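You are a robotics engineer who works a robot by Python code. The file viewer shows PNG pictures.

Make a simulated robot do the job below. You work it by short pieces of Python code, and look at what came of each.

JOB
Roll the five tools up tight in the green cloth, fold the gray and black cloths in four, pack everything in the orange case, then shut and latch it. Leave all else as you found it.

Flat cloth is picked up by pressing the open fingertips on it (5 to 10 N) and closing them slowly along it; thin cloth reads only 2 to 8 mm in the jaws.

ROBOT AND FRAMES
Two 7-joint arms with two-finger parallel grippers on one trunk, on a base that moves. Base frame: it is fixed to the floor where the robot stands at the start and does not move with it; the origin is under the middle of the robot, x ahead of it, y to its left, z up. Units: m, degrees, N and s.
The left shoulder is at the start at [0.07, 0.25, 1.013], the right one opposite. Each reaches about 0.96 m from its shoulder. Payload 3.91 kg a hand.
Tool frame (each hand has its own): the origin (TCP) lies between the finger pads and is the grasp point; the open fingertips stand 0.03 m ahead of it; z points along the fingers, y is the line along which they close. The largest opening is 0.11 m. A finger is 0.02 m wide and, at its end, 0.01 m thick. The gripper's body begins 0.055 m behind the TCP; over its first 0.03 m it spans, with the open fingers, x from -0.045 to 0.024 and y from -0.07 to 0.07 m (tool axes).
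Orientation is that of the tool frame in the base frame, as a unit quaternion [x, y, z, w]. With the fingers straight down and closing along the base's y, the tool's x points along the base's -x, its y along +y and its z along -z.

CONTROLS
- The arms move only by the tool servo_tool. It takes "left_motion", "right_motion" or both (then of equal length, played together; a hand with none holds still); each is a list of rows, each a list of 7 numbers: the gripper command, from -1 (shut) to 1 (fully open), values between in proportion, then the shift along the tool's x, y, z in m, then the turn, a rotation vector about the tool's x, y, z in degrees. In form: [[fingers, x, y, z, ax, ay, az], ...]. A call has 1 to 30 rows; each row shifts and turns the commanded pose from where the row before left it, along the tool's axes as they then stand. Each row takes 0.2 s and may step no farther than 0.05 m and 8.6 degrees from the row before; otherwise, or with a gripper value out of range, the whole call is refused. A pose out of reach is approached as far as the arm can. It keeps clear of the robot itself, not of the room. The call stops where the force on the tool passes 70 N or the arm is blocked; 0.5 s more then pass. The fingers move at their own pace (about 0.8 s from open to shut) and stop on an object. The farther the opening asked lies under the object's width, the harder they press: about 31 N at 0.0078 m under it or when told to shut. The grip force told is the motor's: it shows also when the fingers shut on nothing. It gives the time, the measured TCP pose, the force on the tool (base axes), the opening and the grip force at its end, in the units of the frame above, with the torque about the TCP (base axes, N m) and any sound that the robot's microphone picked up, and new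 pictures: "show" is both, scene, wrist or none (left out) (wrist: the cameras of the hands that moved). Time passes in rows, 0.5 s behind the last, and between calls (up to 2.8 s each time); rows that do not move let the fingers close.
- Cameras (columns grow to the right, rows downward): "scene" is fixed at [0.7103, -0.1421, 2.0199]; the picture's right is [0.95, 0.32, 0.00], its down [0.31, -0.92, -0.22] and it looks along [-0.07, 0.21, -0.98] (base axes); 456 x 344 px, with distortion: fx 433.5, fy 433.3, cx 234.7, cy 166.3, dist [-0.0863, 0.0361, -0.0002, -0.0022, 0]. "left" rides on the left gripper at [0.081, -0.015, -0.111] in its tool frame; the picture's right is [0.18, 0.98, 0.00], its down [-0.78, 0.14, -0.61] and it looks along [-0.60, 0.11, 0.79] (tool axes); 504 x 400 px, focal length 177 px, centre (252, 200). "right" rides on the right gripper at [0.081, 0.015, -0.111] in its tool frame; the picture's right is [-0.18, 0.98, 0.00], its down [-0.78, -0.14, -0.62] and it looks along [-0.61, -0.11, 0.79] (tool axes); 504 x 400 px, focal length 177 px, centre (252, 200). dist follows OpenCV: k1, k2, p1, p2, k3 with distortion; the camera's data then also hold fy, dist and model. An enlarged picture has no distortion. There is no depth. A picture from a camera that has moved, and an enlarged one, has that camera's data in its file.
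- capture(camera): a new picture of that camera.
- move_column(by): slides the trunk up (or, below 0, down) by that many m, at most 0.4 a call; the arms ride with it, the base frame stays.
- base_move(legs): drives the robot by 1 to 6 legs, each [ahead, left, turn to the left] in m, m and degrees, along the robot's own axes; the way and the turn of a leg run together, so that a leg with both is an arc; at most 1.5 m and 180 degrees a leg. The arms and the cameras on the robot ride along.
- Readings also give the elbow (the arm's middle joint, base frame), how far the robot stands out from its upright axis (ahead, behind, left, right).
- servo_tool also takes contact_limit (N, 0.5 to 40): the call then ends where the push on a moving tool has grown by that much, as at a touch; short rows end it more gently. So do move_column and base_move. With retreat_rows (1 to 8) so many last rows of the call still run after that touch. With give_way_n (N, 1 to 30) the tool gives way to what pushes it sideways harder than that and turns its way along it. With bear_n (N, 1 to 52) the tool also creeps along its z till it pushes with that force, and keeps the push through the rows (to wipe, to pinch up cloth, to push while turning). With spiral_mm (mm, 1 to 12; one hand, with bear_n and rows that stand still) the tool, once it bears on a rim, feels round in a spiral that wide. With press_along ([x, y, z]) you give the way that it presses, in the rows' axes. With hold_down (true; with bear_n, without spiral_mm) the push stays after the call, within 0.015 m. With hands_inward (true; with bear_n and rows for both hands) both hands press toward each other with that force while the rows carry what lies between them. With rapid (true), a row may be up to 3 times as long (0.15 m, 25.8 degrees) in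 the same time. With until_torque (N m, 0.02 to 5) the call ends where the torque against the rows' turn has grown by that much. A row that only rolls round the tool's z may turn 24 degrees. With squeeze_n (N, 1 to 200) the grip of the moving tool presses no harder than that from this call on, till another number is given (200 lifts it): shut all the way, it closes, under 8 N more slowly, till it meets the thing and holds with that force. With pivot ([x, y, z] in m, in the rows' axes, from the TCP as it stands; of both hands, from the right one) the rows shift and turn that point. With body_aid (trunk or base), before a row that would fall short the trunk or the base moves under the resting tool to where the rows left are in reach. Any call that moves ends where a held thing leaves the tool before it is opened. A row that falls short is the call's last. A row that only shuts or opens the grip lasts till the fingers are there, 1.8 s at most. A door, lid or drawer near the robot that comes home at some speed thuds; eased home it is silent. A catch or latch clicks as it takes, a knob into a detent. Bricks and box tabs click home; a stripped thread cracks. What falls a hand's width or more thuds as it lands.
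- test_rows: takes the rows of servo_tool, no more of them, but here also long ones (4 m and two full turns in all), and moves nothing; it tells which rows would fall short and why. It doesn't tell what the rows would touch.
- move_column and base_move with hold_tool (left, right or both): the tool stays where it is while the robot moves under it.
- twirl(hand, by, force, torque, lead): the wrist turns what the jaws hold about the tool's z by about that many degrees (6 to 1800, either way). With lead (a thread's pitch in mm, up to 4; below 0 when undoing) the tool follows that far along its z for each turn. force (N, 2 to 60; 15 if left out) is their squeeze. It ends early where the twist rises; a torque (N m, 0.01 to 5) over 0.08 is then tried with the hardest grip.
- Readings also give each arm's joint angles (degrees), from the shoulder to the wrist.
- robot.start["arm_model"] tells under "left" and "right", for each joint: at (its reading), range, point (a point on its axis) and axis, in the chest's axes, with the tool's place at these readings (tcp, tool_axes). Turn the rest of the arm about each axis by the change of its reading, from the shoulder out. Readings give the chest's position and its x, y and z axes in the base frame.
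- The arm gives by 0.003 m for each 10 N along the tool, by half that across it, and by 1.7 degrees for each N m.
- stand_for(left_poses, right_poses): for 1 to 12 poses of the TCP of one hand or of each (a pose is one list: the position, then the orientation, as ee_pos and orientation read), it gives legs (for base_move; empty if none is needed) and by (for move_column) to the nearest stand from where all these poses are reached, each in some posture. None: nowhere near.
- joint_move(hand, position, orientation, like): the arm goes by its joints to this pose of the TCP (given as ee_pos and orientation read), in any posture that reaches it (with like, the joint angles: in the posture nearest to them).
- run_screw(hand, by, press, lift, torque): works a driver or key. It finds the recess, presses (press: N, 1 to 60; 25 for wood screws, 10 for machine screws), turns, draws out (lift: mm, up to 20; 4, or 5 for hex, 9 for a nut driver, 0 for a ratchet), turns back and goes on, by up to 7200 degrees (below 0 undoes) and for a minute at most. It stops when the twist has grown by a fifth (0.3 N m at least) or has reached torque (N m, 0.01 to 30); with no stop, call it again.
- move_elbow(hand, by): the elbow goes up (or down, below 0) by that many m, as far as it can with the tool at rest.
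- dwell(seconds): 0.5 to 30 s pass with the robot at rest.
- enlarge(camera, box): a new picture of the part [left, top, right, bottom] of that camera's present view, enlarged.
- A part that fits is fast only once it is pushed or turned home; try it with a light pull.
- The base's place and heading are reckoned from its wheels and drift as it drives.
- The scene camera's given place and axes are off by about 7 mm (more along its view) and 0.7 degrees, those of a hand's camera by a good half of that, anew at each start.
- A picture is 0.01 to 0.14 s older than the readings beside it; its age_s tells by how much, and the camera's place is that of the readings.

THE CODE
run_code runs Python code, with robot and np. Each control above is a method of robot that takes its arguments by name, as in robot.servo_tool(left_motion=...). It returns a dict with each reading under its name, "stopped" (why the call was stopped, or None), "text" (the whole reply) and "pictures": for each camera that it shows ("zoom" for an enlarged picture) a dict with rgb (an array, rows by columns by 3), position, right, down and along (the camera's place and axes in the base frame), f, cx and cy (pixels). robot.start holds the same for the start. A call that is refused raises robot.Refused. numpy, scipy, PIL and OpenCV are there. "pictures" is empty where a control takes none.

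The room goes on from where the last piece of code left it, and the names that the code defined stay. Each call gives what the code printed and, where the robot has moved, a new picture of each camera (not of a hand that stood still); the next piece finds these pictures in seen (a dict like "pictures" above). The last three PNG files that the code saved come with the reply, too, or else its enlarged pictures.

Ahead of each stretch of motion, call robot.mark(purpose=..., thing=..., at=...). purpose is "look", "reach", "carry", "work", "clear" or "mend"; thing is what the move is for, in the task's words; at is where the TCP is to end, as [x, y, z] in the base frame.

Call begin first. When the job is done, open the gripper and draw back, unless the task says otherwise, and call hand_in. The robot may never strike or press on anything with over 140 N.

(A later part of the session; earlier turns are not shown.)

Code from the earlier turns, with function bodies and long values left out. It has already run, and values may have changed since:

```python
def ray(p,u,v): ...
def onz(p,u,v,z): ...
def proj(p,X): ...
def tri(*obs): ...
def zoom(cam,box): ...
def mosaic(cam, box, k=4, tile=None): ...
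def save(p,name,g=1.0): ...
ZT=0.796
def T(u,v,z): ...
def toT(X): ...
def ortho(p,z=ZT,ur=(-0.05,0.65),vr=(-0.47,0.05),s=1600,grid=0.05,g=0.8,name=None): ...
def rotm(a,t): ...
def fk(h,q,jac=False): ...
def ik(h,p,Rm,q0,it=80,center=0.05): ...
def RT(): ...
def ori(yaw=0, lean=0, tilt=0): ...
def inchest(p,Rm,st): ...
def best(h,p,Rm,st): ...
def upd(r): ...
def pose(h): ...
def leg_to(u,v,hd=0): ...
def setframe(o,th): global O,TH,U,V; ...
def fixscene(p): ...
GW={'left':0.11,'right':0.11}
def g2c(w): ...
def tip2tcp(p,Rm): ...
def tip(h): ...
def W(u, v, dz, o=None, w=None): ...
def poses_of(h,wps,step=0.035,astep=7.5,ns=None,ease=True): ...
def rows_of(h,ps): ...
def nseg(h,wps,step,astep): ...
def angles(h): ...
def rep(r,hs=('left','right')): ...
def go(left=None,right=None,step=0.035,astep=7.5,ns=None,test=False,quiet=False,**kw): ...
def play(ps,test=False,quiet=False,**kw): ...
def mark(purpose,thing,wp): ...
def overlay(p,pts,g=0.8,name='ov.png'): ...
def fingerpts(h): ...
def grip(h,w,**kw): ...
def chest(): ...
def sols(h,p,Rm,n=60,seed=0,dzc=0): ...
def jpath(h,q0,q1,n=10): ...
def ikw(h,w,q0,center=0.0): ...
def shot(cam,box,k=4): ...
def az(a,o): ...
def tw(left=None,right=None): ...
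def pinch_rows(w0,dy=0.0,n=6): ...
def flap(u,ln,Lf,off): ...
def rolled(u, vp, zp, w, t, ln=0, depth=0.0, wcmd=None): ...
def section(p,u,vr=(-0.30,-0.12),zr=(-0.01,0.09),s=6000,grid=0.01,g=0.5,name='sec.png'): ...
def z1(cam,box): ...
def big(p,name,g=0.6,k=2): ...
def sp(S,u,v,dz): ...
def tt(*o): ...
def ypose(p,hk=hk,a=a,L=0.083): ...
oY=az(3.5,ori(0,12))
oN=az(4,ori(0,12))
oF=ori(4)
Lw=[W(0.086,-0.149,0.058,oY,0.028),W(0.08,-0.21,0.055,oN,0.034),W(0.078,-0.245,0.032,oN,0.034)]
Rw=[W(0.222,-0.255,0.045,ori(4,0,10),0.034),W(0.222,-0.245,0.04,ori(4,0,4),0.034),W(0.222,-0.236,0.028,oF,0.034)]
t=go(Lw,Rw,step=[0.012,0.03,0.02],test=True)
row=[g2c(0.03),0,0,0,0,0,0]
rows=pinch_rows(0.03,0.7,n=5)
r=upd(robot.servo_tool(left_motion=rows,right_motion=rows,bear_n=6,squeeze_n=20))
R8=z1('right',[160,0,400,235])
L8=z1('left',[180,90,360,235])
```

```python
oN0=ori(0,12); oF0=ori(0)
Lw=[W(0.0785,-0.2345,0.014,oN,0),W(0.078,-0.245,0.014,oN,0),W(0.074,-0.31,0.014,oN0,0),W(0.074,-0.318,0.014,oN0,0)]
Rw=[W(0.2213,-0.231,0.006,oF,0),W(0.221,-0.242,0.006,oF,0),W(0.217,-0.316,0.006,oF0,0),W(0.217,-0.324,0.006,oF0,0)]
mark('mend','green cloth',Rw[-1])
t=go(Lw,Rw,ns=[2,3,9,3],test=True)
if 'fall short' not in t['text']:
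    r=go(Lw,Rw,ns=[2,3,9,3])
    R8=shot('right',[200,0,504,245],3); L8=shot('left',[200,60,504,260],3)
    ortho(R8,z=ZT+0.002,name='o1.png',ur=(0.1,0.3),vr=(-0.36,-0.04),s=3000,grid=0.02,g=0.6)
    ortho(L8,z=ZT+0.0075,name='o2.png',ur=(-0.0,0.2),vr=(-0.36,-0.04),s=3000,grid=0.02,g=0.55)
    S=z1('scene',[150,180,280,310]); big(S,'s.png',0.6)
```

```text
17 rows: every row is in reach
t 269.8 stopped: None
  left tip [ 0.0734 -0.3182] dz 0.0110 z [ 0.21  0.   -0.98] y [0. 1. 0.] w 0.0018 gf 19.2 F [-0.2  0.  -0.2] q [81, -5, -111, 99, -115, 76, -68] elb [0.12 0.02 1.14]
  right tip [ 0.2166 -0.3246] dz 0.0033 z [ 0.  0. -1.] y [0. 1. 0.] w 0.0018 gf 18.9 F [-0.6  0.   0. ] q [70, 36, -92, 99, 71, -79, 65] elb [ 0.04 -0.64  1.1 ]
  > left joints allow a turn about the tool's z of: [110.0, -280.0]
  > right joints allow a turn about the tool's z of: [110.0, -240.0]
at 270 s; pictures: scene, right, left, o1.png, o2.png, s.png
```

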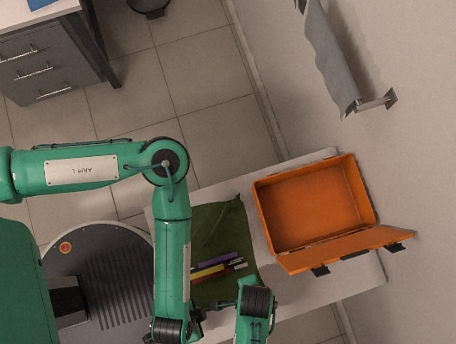

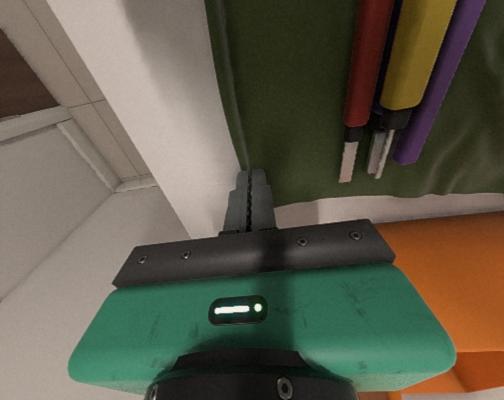

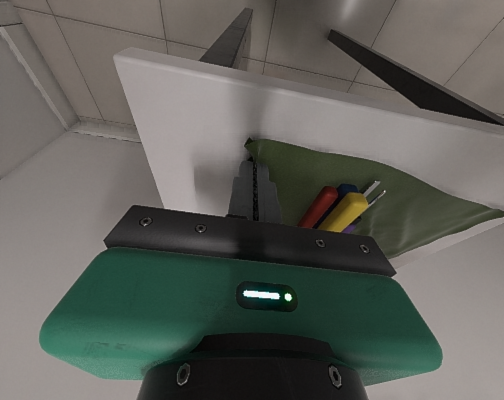

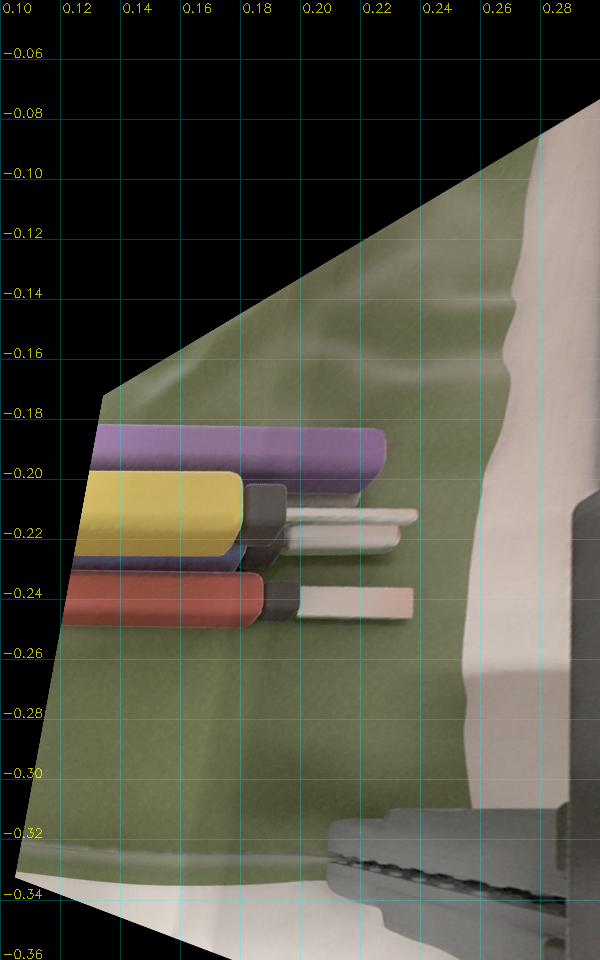

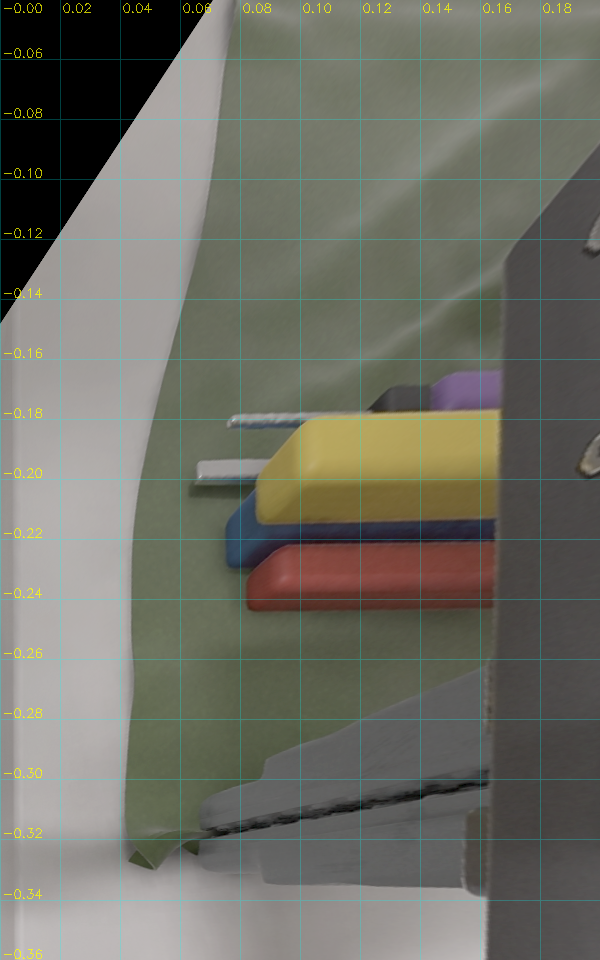

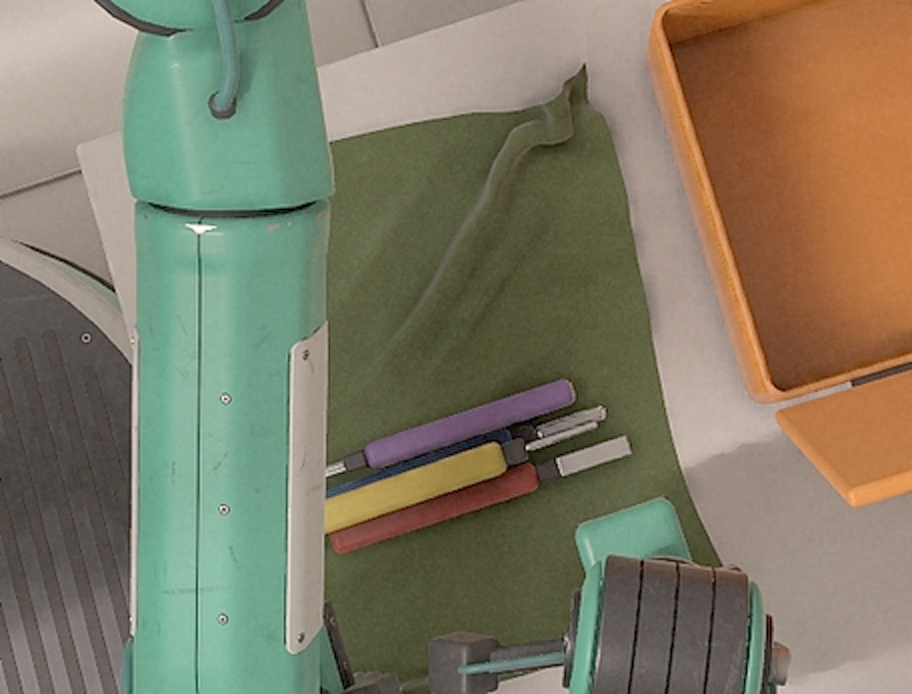

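```python
def involute(hull,L,sgn,angs,slack=0.002):
    # hull: (v,z) points from the foot on; sgn=+1 wraps toward +v; angle 0 = lying flat before the wrap
    pts=[]
    for a in angs:
        a=np.radians(a); i=0; used=0
        while i+1<len(hull):
            d=np.array(hull[i+1])-hull[i]; ea=np.arctan2(d[1],-sgn*d[0])%(2*np.pi)
            if a>=ea and used+np.linalg.norm(d)<L-slack: used+=np.linalg.norm(d); i+=1
            else: break
        rem=L-slack-used
        pts.append((hull[i][0]-sgn*rem*np.cos(a),hull[i][1]+rem*np.sin(a)))
    return pts
hull=[(-0.2505,0.002),(-0.2495,0.0145),(-0.2365,0.035),(-0.221,0.0355),(-0.2045,0.0275)]
angs=[15,40,65,90,115,140,165,185]; tl=[0,-2,-5,-9,-14,-20,-26,-32]
PL=involute(hull,0.070,1,angs); PR=involute(hull,0.073,1,angs)
print(np.round(PR,3))
Lw=[W(0.0734,v+0.003,z+0.0065,ori(0,12,t),0) for (v,z),t in zip(PL,tl)]+[W(0.0734,-0.1975,0.030+0.0065,ori(0,12,-35),0)]
Rw=[W(0.2166,v,z,ori(0,0,t),0) for (v,z),t in zip(PR,tl)]+[W(0.2166,-0.1985,0.028,ori(0,0,-35),0)]
t=go(Lw,Rw,step=0.014,test=True)
if 'fall short' not in t['text']:
    mark('work','green cloth',Rw[-1])
    r=go(Lw,Rw,step=0.014)
    R8=z1('right',[130,0,370,235]); L8=z1('left',[150,80,330,235]); big(R8,'r.png',0.6); big(L8,'l.png',0.55)
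    S=z1('scene',[150,180,280,310]); ortho(S,z=ZT+0.02,name='o3.png',ur=(0.0,0.3),vr=(-0.3,0.0),s=3000,grid=0.02,g=0.6)
```

```text
[[-0.319  0.02 ]
 [-0.305  0.048]
 [-0.281  0.066]
 [-0.25   0.073]
 [-0.225  0.067]
 [-0.21   0.057]
 [-0.203  0.044]
 [-0.202  0.034]]
20 rows: every row is in reach
t 274.9 stopped: None
  left tip [ 0.0733 -0.1961] dz 0.0369 z [ 0.21 -0.56 -0.8 ] y [ 0.    0.82 -0.57] w 0.0018 gf 19.1 F [0.1 0.2 0. ] q [72, 34, -108, 126, -142, 46, -67] elb [0.06 0.28 1.11]
  right tip [ 0.2163 -0.197 ] dz 0.0281 z [ 0.   -0.58 -0.82] y [-0.    0.82 -0.58] w 0.0018 gf 19.5 F [-0.3 -0.3  0. ] q [79, 0, -108, 75, 76, -104, 78] elb [ 0.12 -0.41  1.14]
  > left joints allow a turn about the tool's z of: [150.0, -320.0]
  > right joints allow a turn about the tool's z of: [100.0, -250.0]
at 275 s; pictures: scene, right, left, r.png, l.png, o3.png
```

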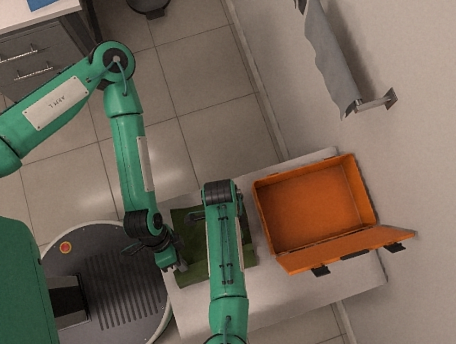

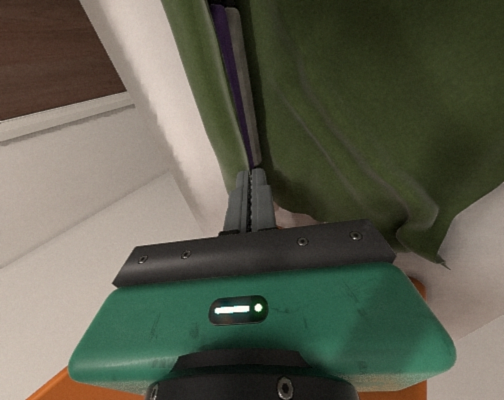

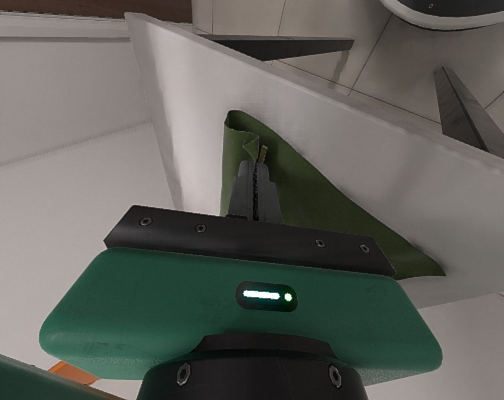

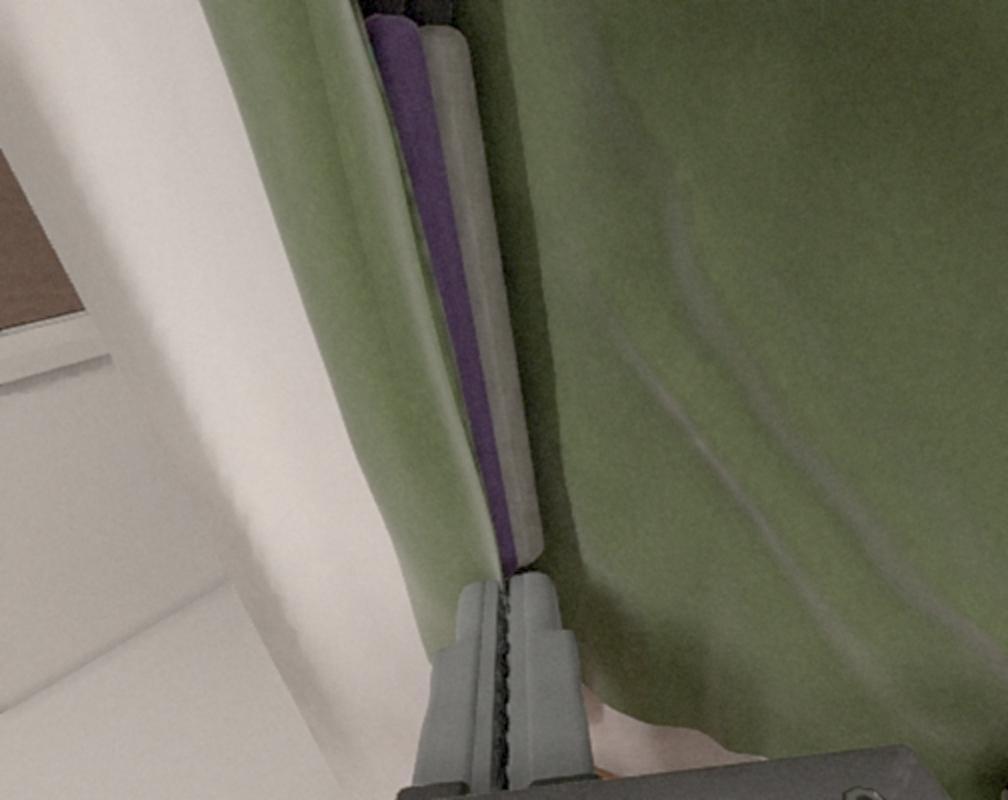

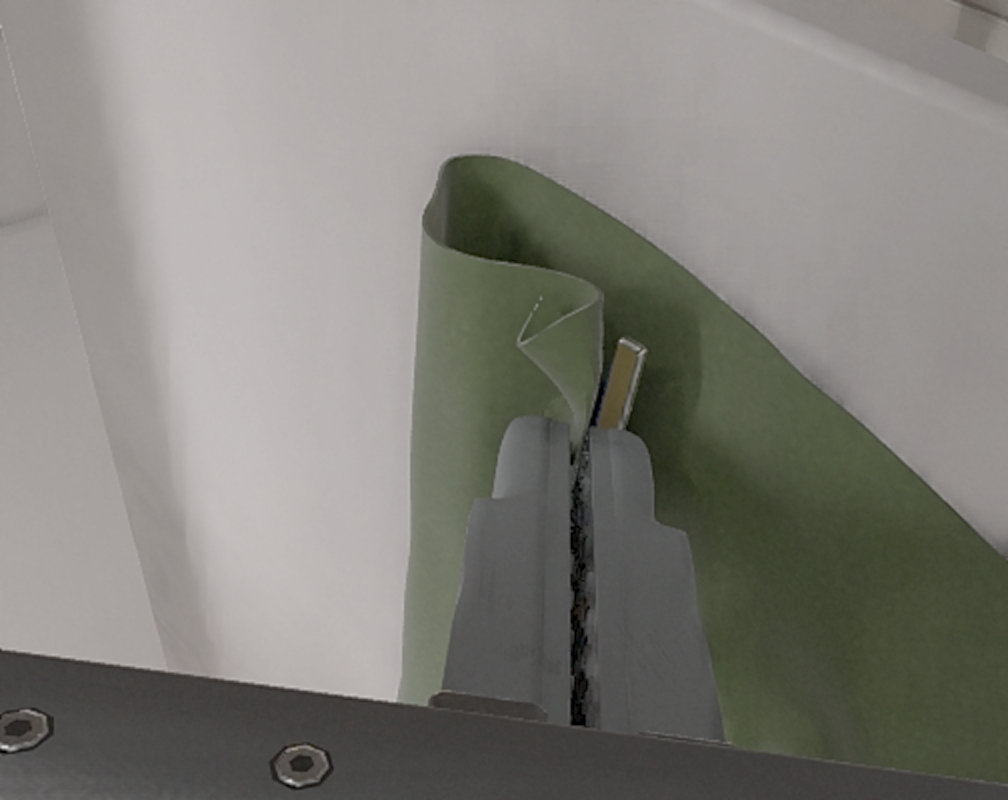

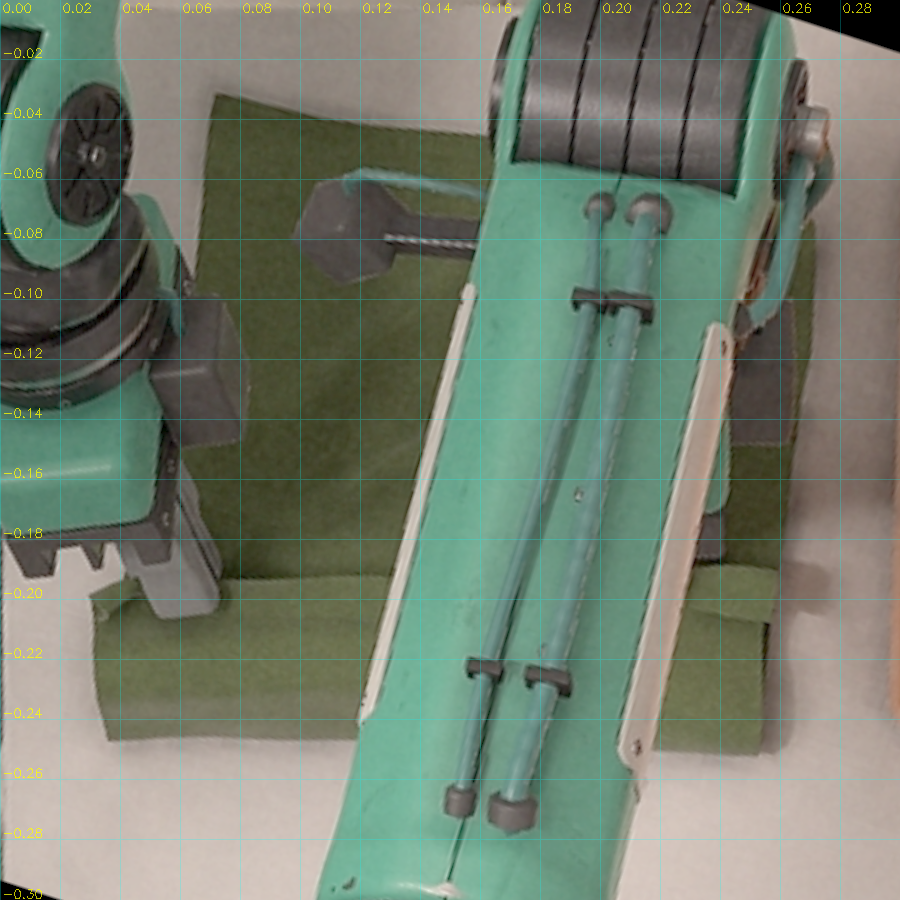

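```python
print(tip('left')-[0,0,ZT],tip('right')-[0,0,ZT])
S=shot('scene',[0,0,456,344],3); save(S,'s.png')
Lp=shot('left',[0,0,504,400],2); save(Lp,'l.png')
Rp=shot('right',[0,0,504,400],2); save(Rp,'r.png')
```

```text
[ 0.0733 -0.1961  0.0369] [ 0.2163 -0.197   0.0281]
at 275 s; pictures: s.png, l.png, r.png
```

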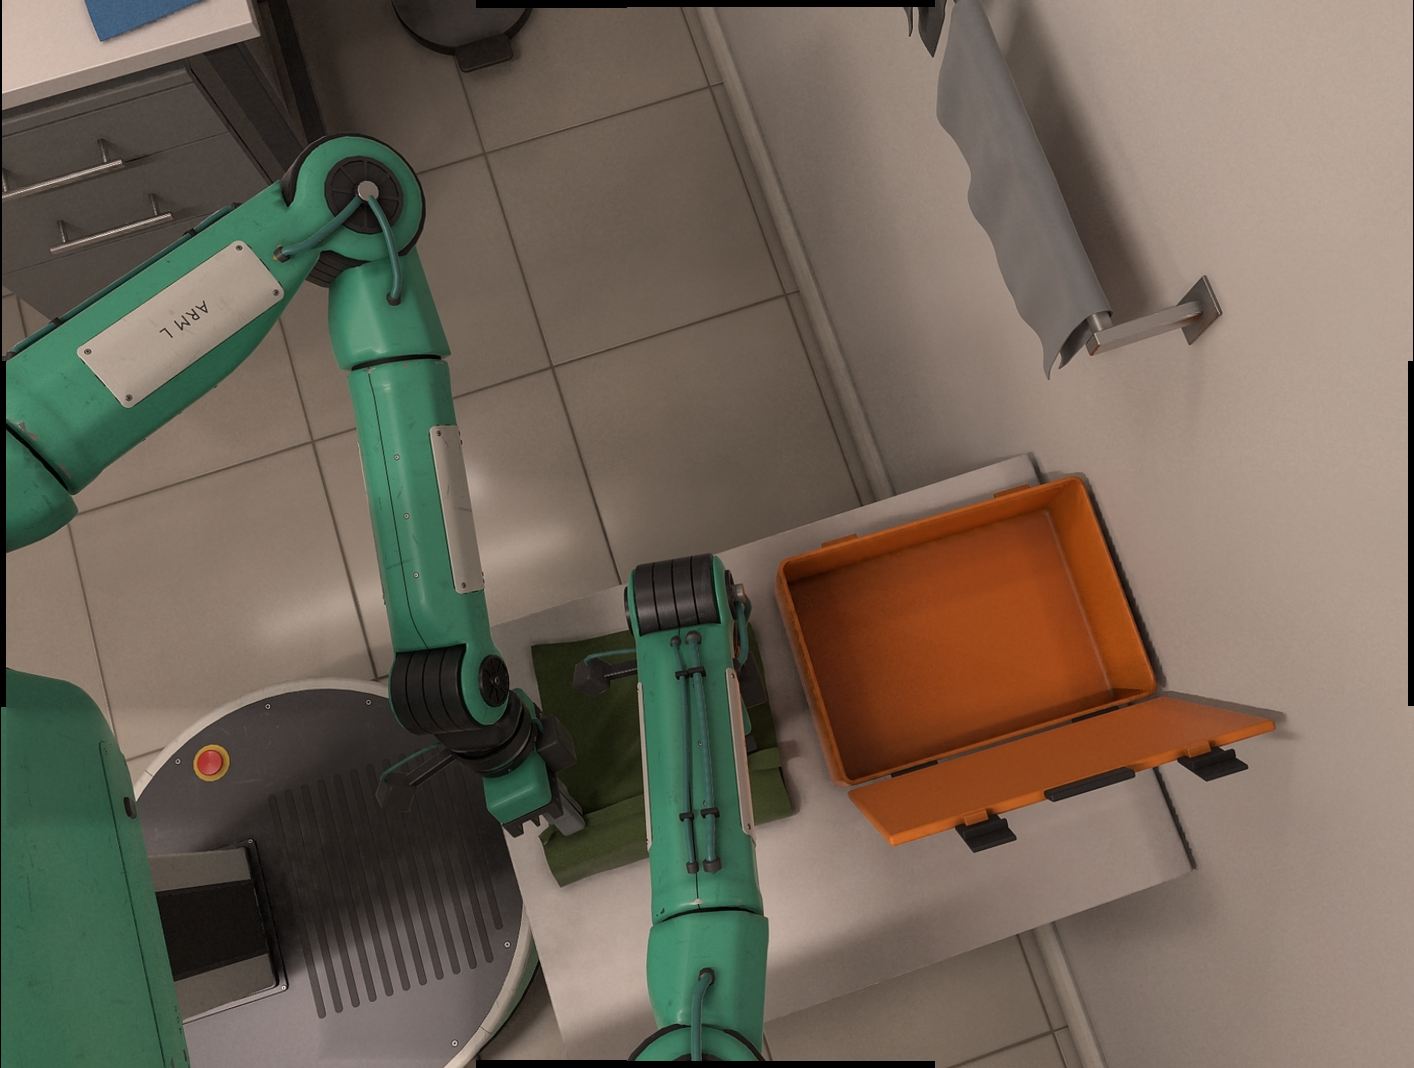

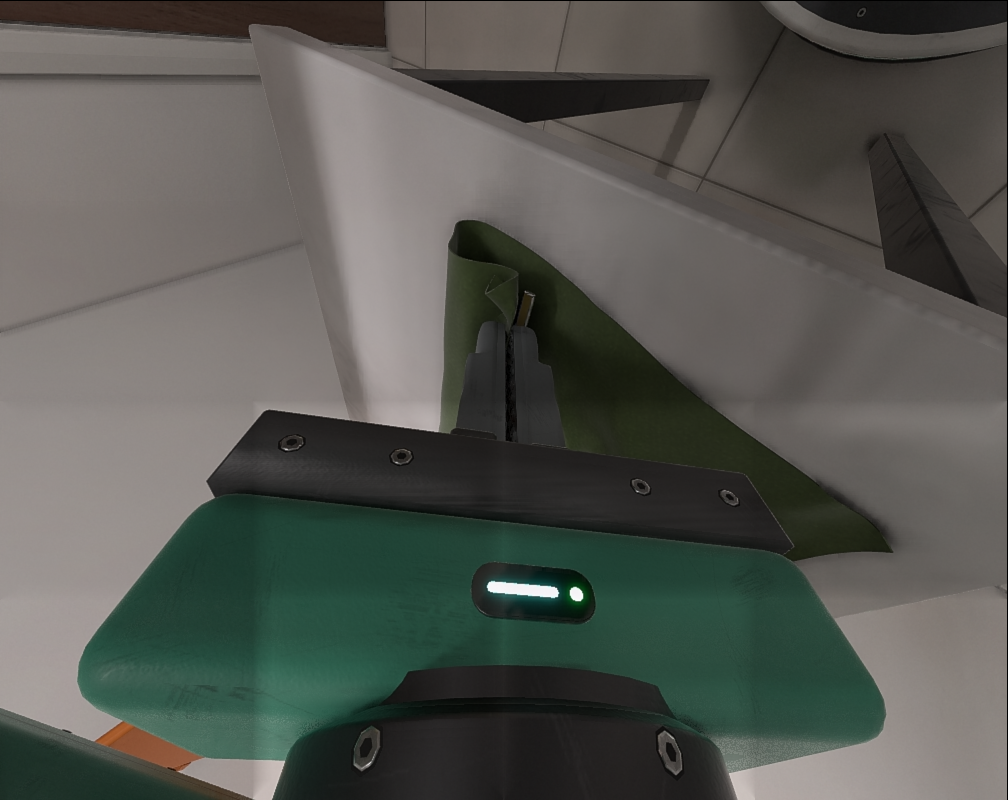

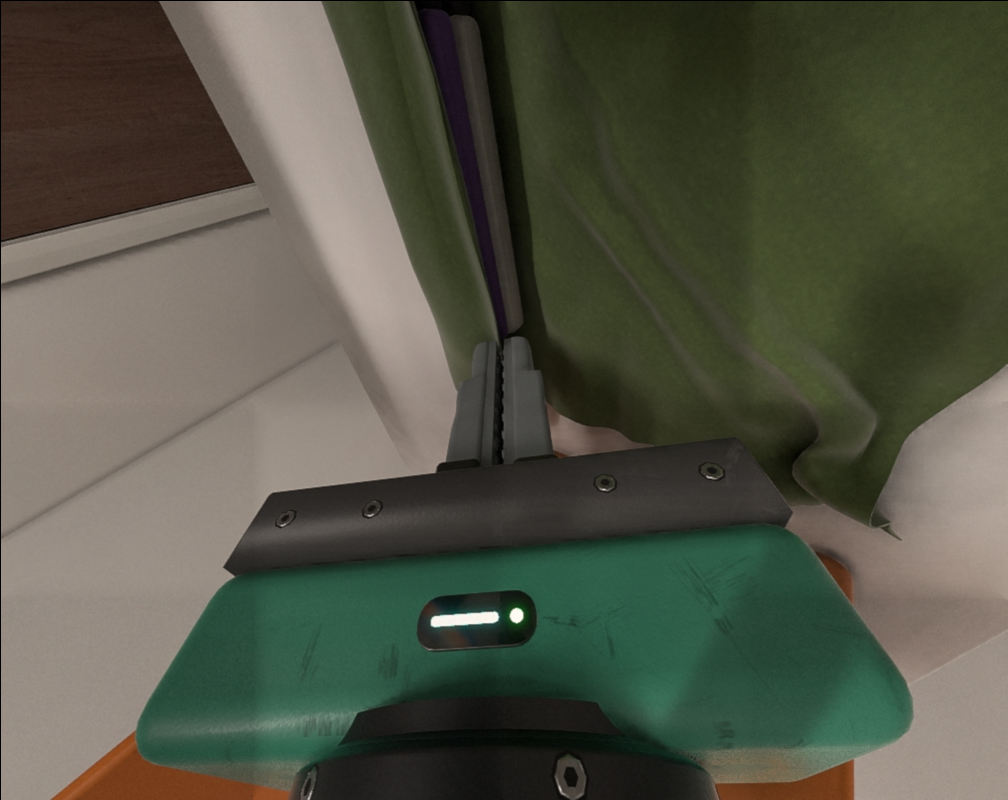

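```python
a=shot('left',[190,90,320,200],6); save(a,'l.png',0.6)
b=shot('right',[160,0,330,220],4); save(b,'r.png',0.6)
c=shot('scene',[150,190,290,310],6); save(c,'s.png',0.7)
```

```text
at 275 s; pictures: l.png, r.png, s.png
```

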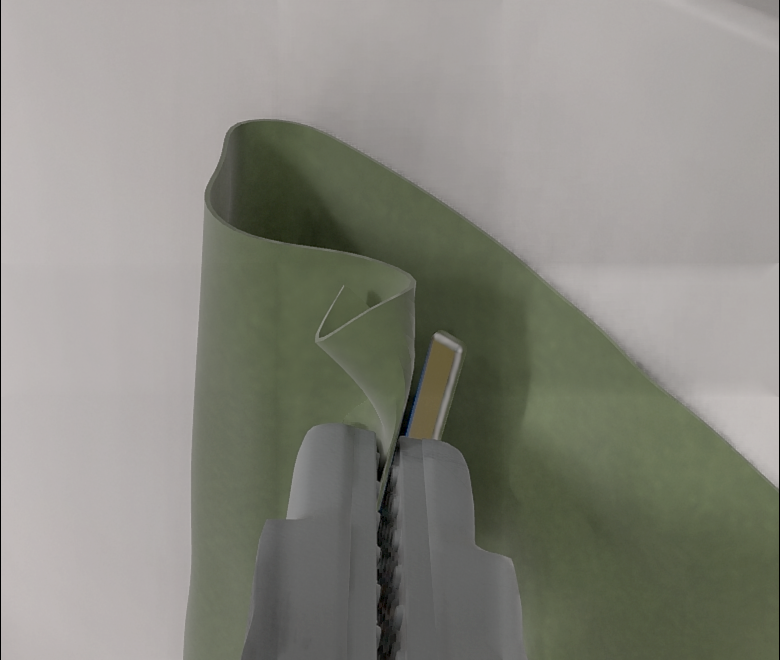

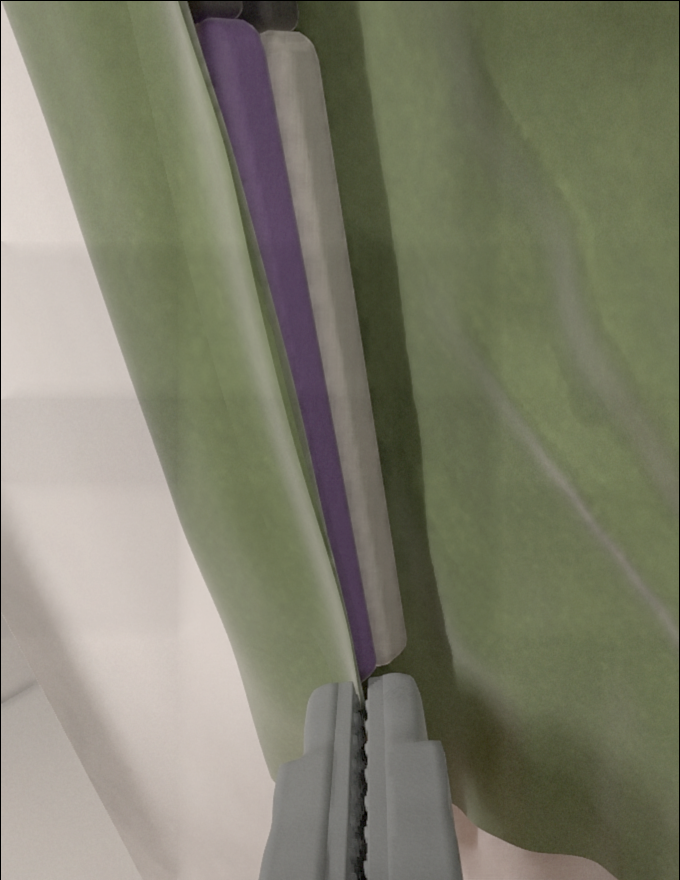

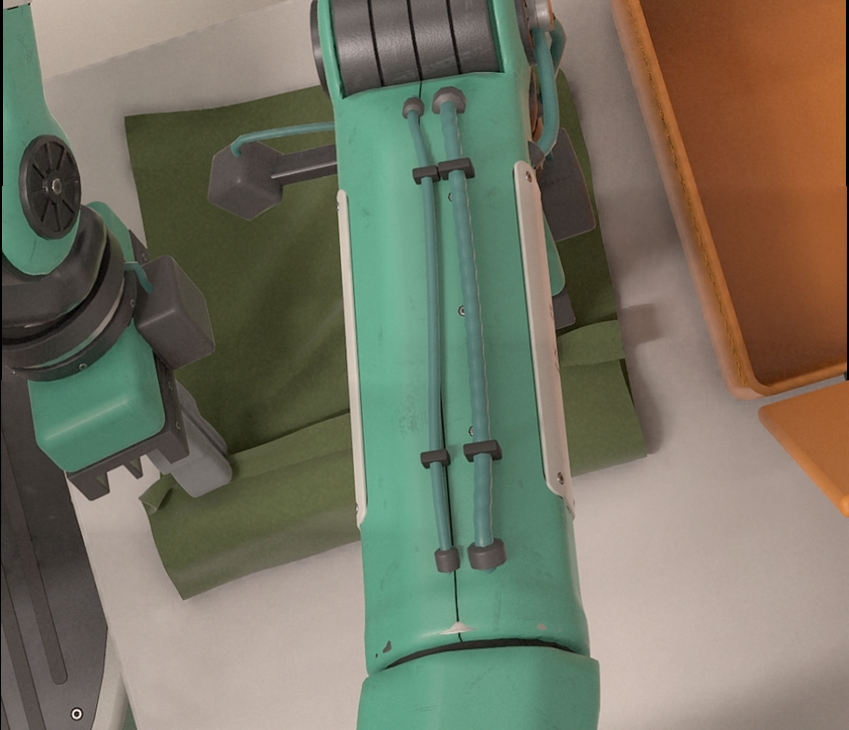

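```python
ortho(c,z=ZT+0.002,ur=(0,0.36),vr=(-0.29,0.02),s=2600,grid=0.02,g=0.7,name='s.png')
b2=shot('right',[240,0,504,330],3)
ortho(b2,z=ZT+0.002,ur=(0,0.36),vr=(-0.29,0.02),s=2600,grid=0.02,g=0.6,name='r.png')
```

```text
at 275 s; pictures: s.png, r.png
```

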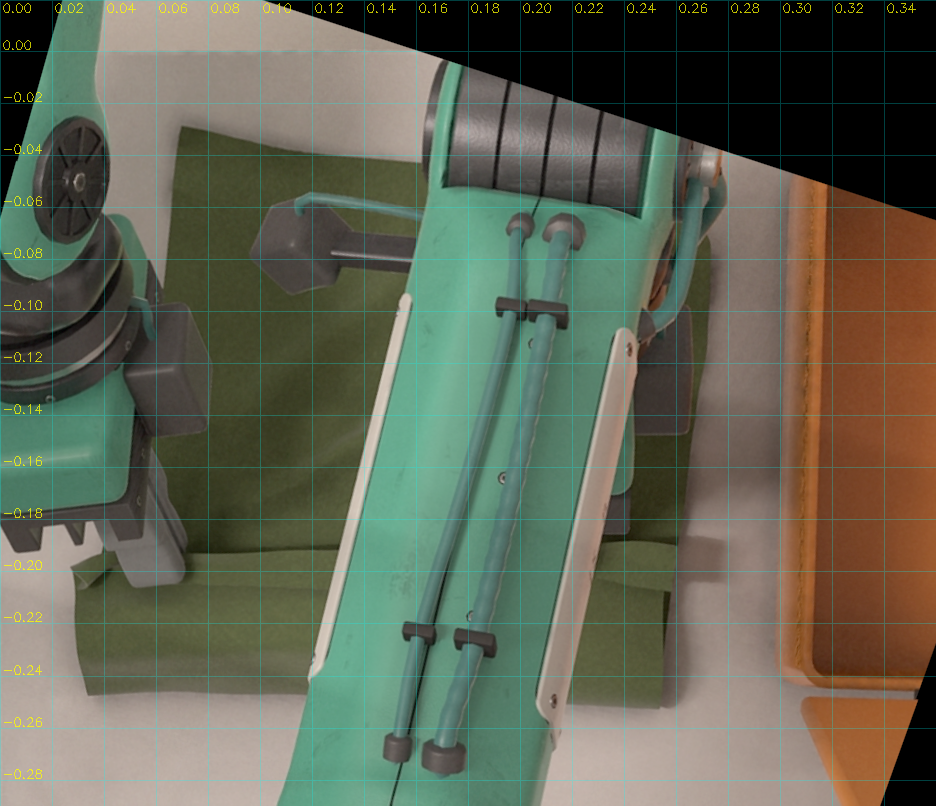

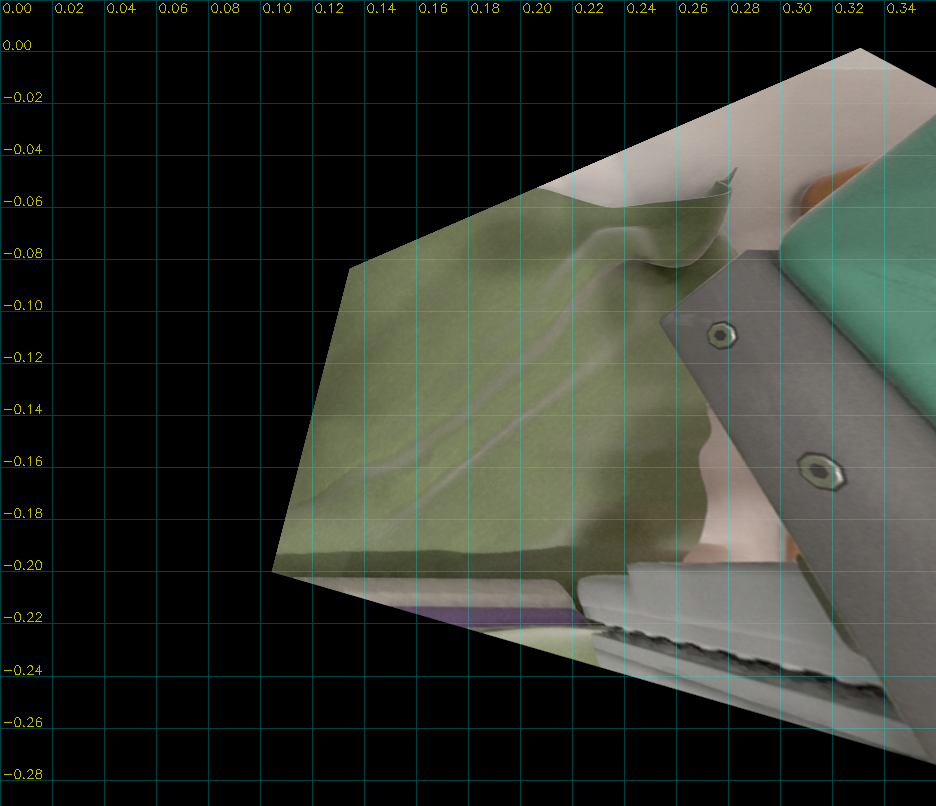

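```python
oL=ori(0,12,-35); oR=ori(0,0,-35)
Lw=[W(0.0733,-0.192,0.031,oL,0.0)]; Rw=[W(0.2163,-0.193,0.022,oR,0.0)]
mark('work','green cloth',Lw[-1])
go(left=Lw,right=Rw,ns=[3])
Lw=[W(0.0733,-0.192,0.031,oL,0.016),W(0.0733,-0.192,0.031,oL,0.016),W(0.074,-0.170,0.036,oL,0.016),W(0.082,-0.11,0.058,ori(0,12,-15),0.03),W(0.088,-0.052,0.046,ori(0,12,0),0.03)]
Rw=[W(0.2163,-0.193,0.022,oR,0.016),W(0.2163,-0.193,0.022,oR,0.016),W(0.217,-0.171,0.027,oR,0.016),W(0.228,-0.125,0.05,ori(0,0,-15),0.03),W(0.235,-0.078,0.04,ori(0,0,0),0.03)]
tw(Lw,Rw)
```

```text
t 276.7 stopped: None
  left tip [ 0.0733 -0.192 ] dz 0.0314 z [ 0.21 -0.56 -0.8 ] y [ 0.    0.82 -0.57] w 0.0018 gf 18.2 F [ 1.  -0.5  0.4] q [72, 34, -109, 125, -143, 45, -67] elb [0.05 0.29 1.1 ]
  right tip [ 0.2164 -0.1941] dz 0.0217 z [ 0.   -0.58 -0.82] y [-0.    0.82 -0.58] w 0.0018 gf 18.9 F [-1.  -0.   0.4] q [81, -2, -112, 74, 80, -102, 78] elb [ 0.12 -0.4   1.15]
  > left joints allow a turn about the tool's z of: [140.0, -320.0]
  > right joints allow a turn about the tool's z of: [100.0, -250.0]
every row is in reach
at 277 s; pictures: scene, right, left
```

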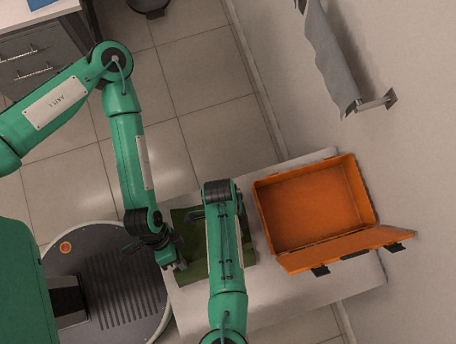

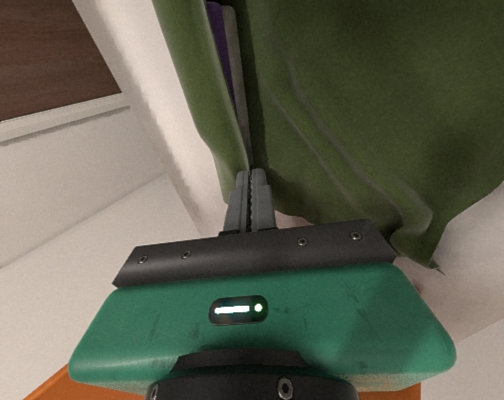

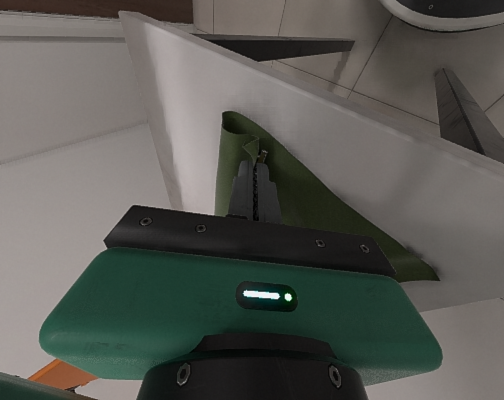

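```python
Lw=[W(0.0733,-0.187,0.029,oL,0.014),W(0.0733,-0.187,0.029,oL,0.014),W(0.074,-0.165,0.036,oL,0.016),W(0.082,-0.11,0.058,ori(0,12,-15),0.03),W(0.088,-0.052,0.046,ori(0,12,0),0.03)]
Rw=[W(0.2163,-0.189,0.020,oR,0.014),W(0.2163,-0.189,0.020,oR,0.014),W(0.217,-0.167,0.028,oR,0.016),W(0.228,-0.125,0.05,ori(0,0,-15),0.03),W(0.235,-0.078,0.04,ori(0,0,0),0.03)]
mark('reach','green cloth',Lw[-1])
go(left=Lw,right=Rw,ns=[2,2,3,3,3])
a=shot('left',[100,60,400,240],4); save(a,'l.png',0.6)
b=shot('right',[60,0,400,240],3); save(b,'r.png',0.6)
c=shot('scene',[150,190,290,310],6); ortho(c,z=ZT+0.002,ur=(0,0.36),vr=(-0.29,0.02),s=2600,grid=0.02,g=0.7,name='s.png')
```

```text
t 280.5 stopped: None
  left tip [ 0.0881 -0.0527] dz 0.0452 z [ 0.21 -0.   -0.98] y [-0.    1.   -0.01] w 0.0297 gf 0.0 F [-0.5 -0.2 -0.2] q [90, 34, -118, 129, -122, 70, -77] elb [0.07 0.29 1.2 ]
  right tip [ 0.2351 -0.0781] dz 0.0407 z [-0.  0. -1.] y [-0.  1.  0.] w 0.03 gf 0.1 F [ 0.2 -0.   0.1] q [78, 3, -97, 77, 80, -80, 75] elb [ 0.12 -0.43  1.13]
  > left joints allow a turn about the tool's z of: [110.0, -290.0]
  > right joints allow a turn about the tool's z of: [100.0, -240.0]
at 281 s; pictures: scene, right, left, l.png, r.png, s.png
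```

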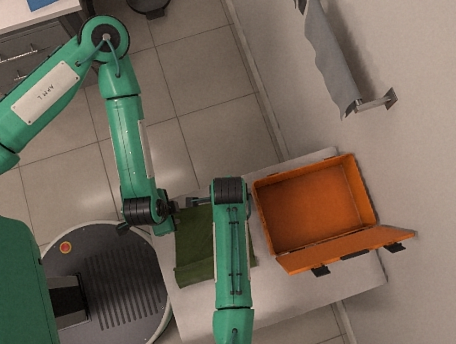

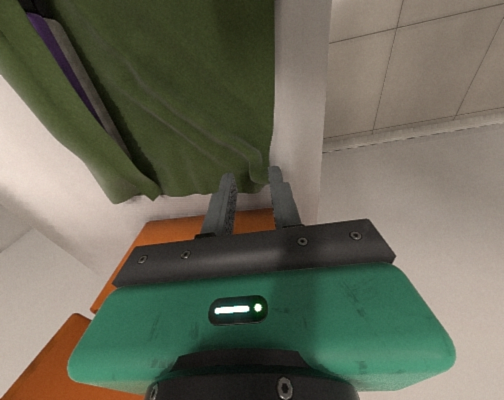

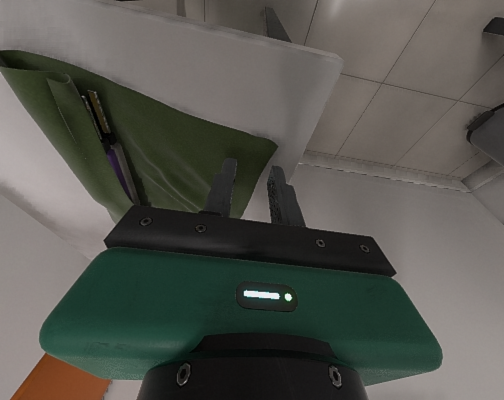

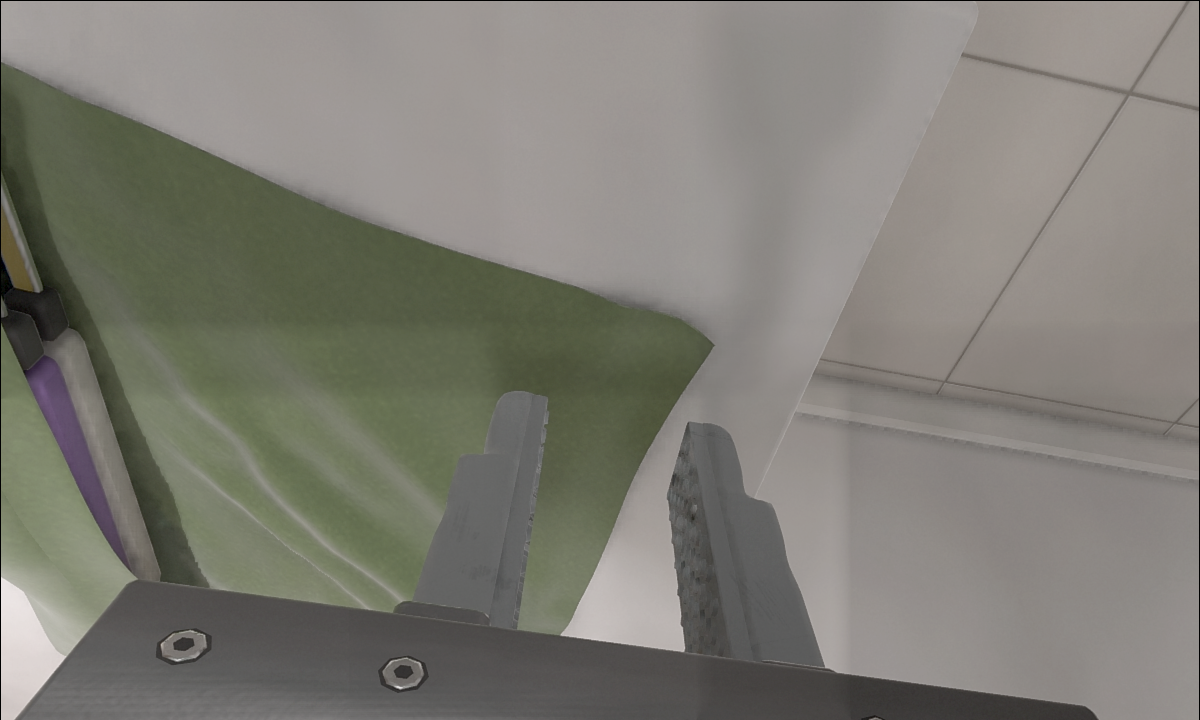

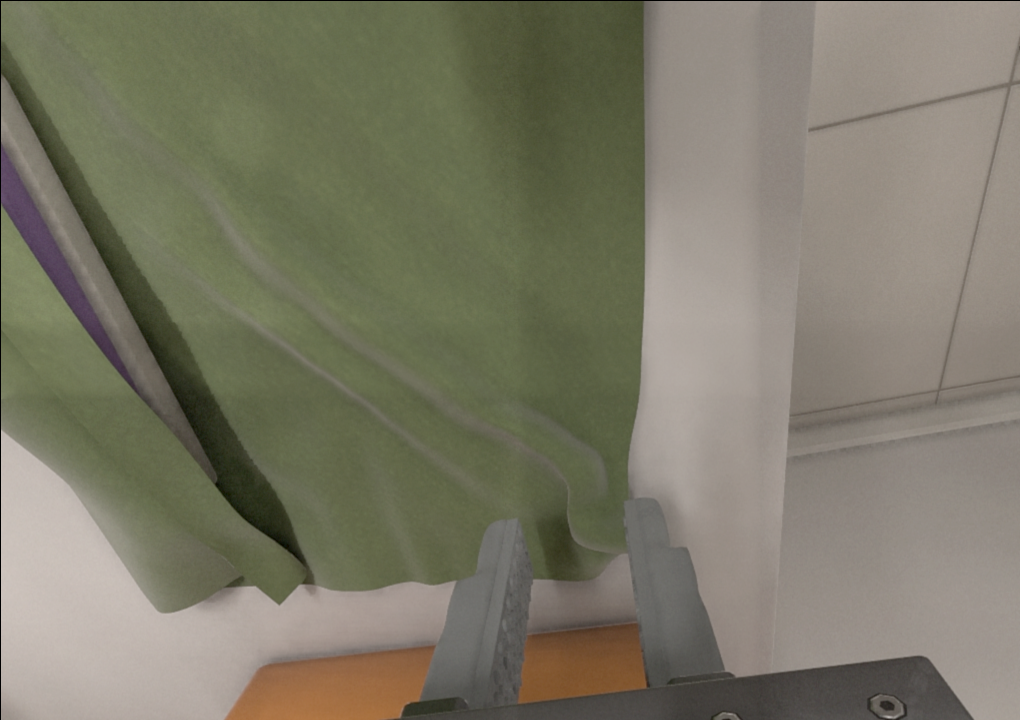

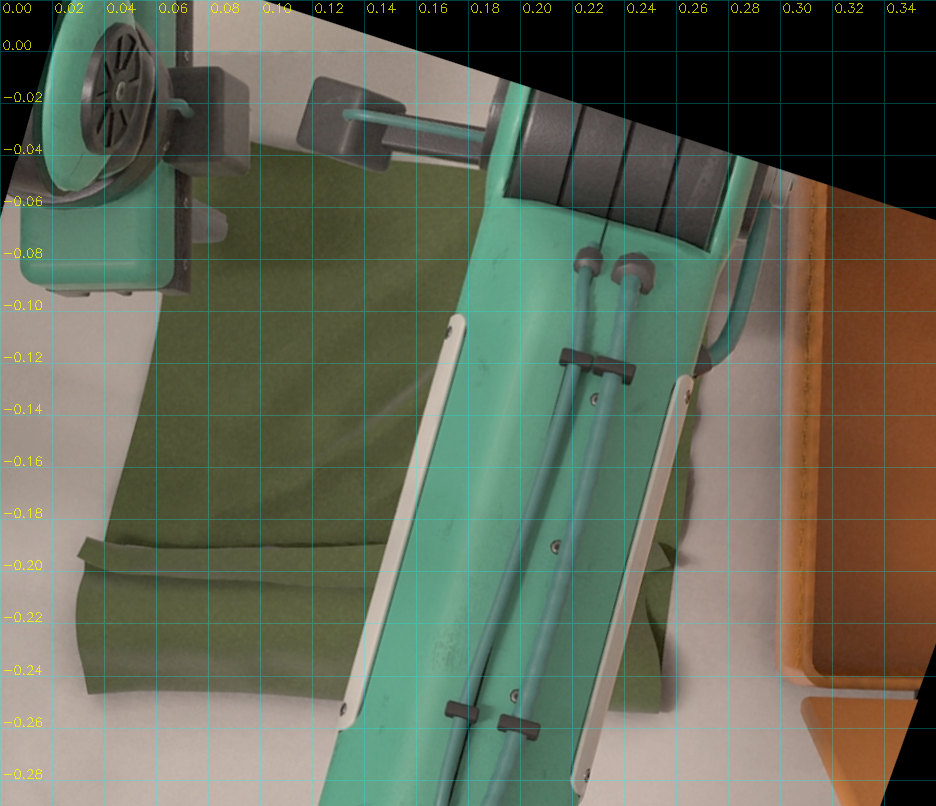

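```python
ortho(a,z=ZT+0.0075,ur=(0.02,0.26),vr=(-0.16,0.02),s=4000,grid=0.01,g=0.6,name='l.png')
b=shot('right',[170,40,330,230],5)
ortho(b,z=ZT+0.002,ur=(0.12,0.33),vr=(-0.16,0.02),s=4000,grid=0.01,g=0.6,name='r.png')
```

```text
at 281 s; pictures: l.png, r.png
```

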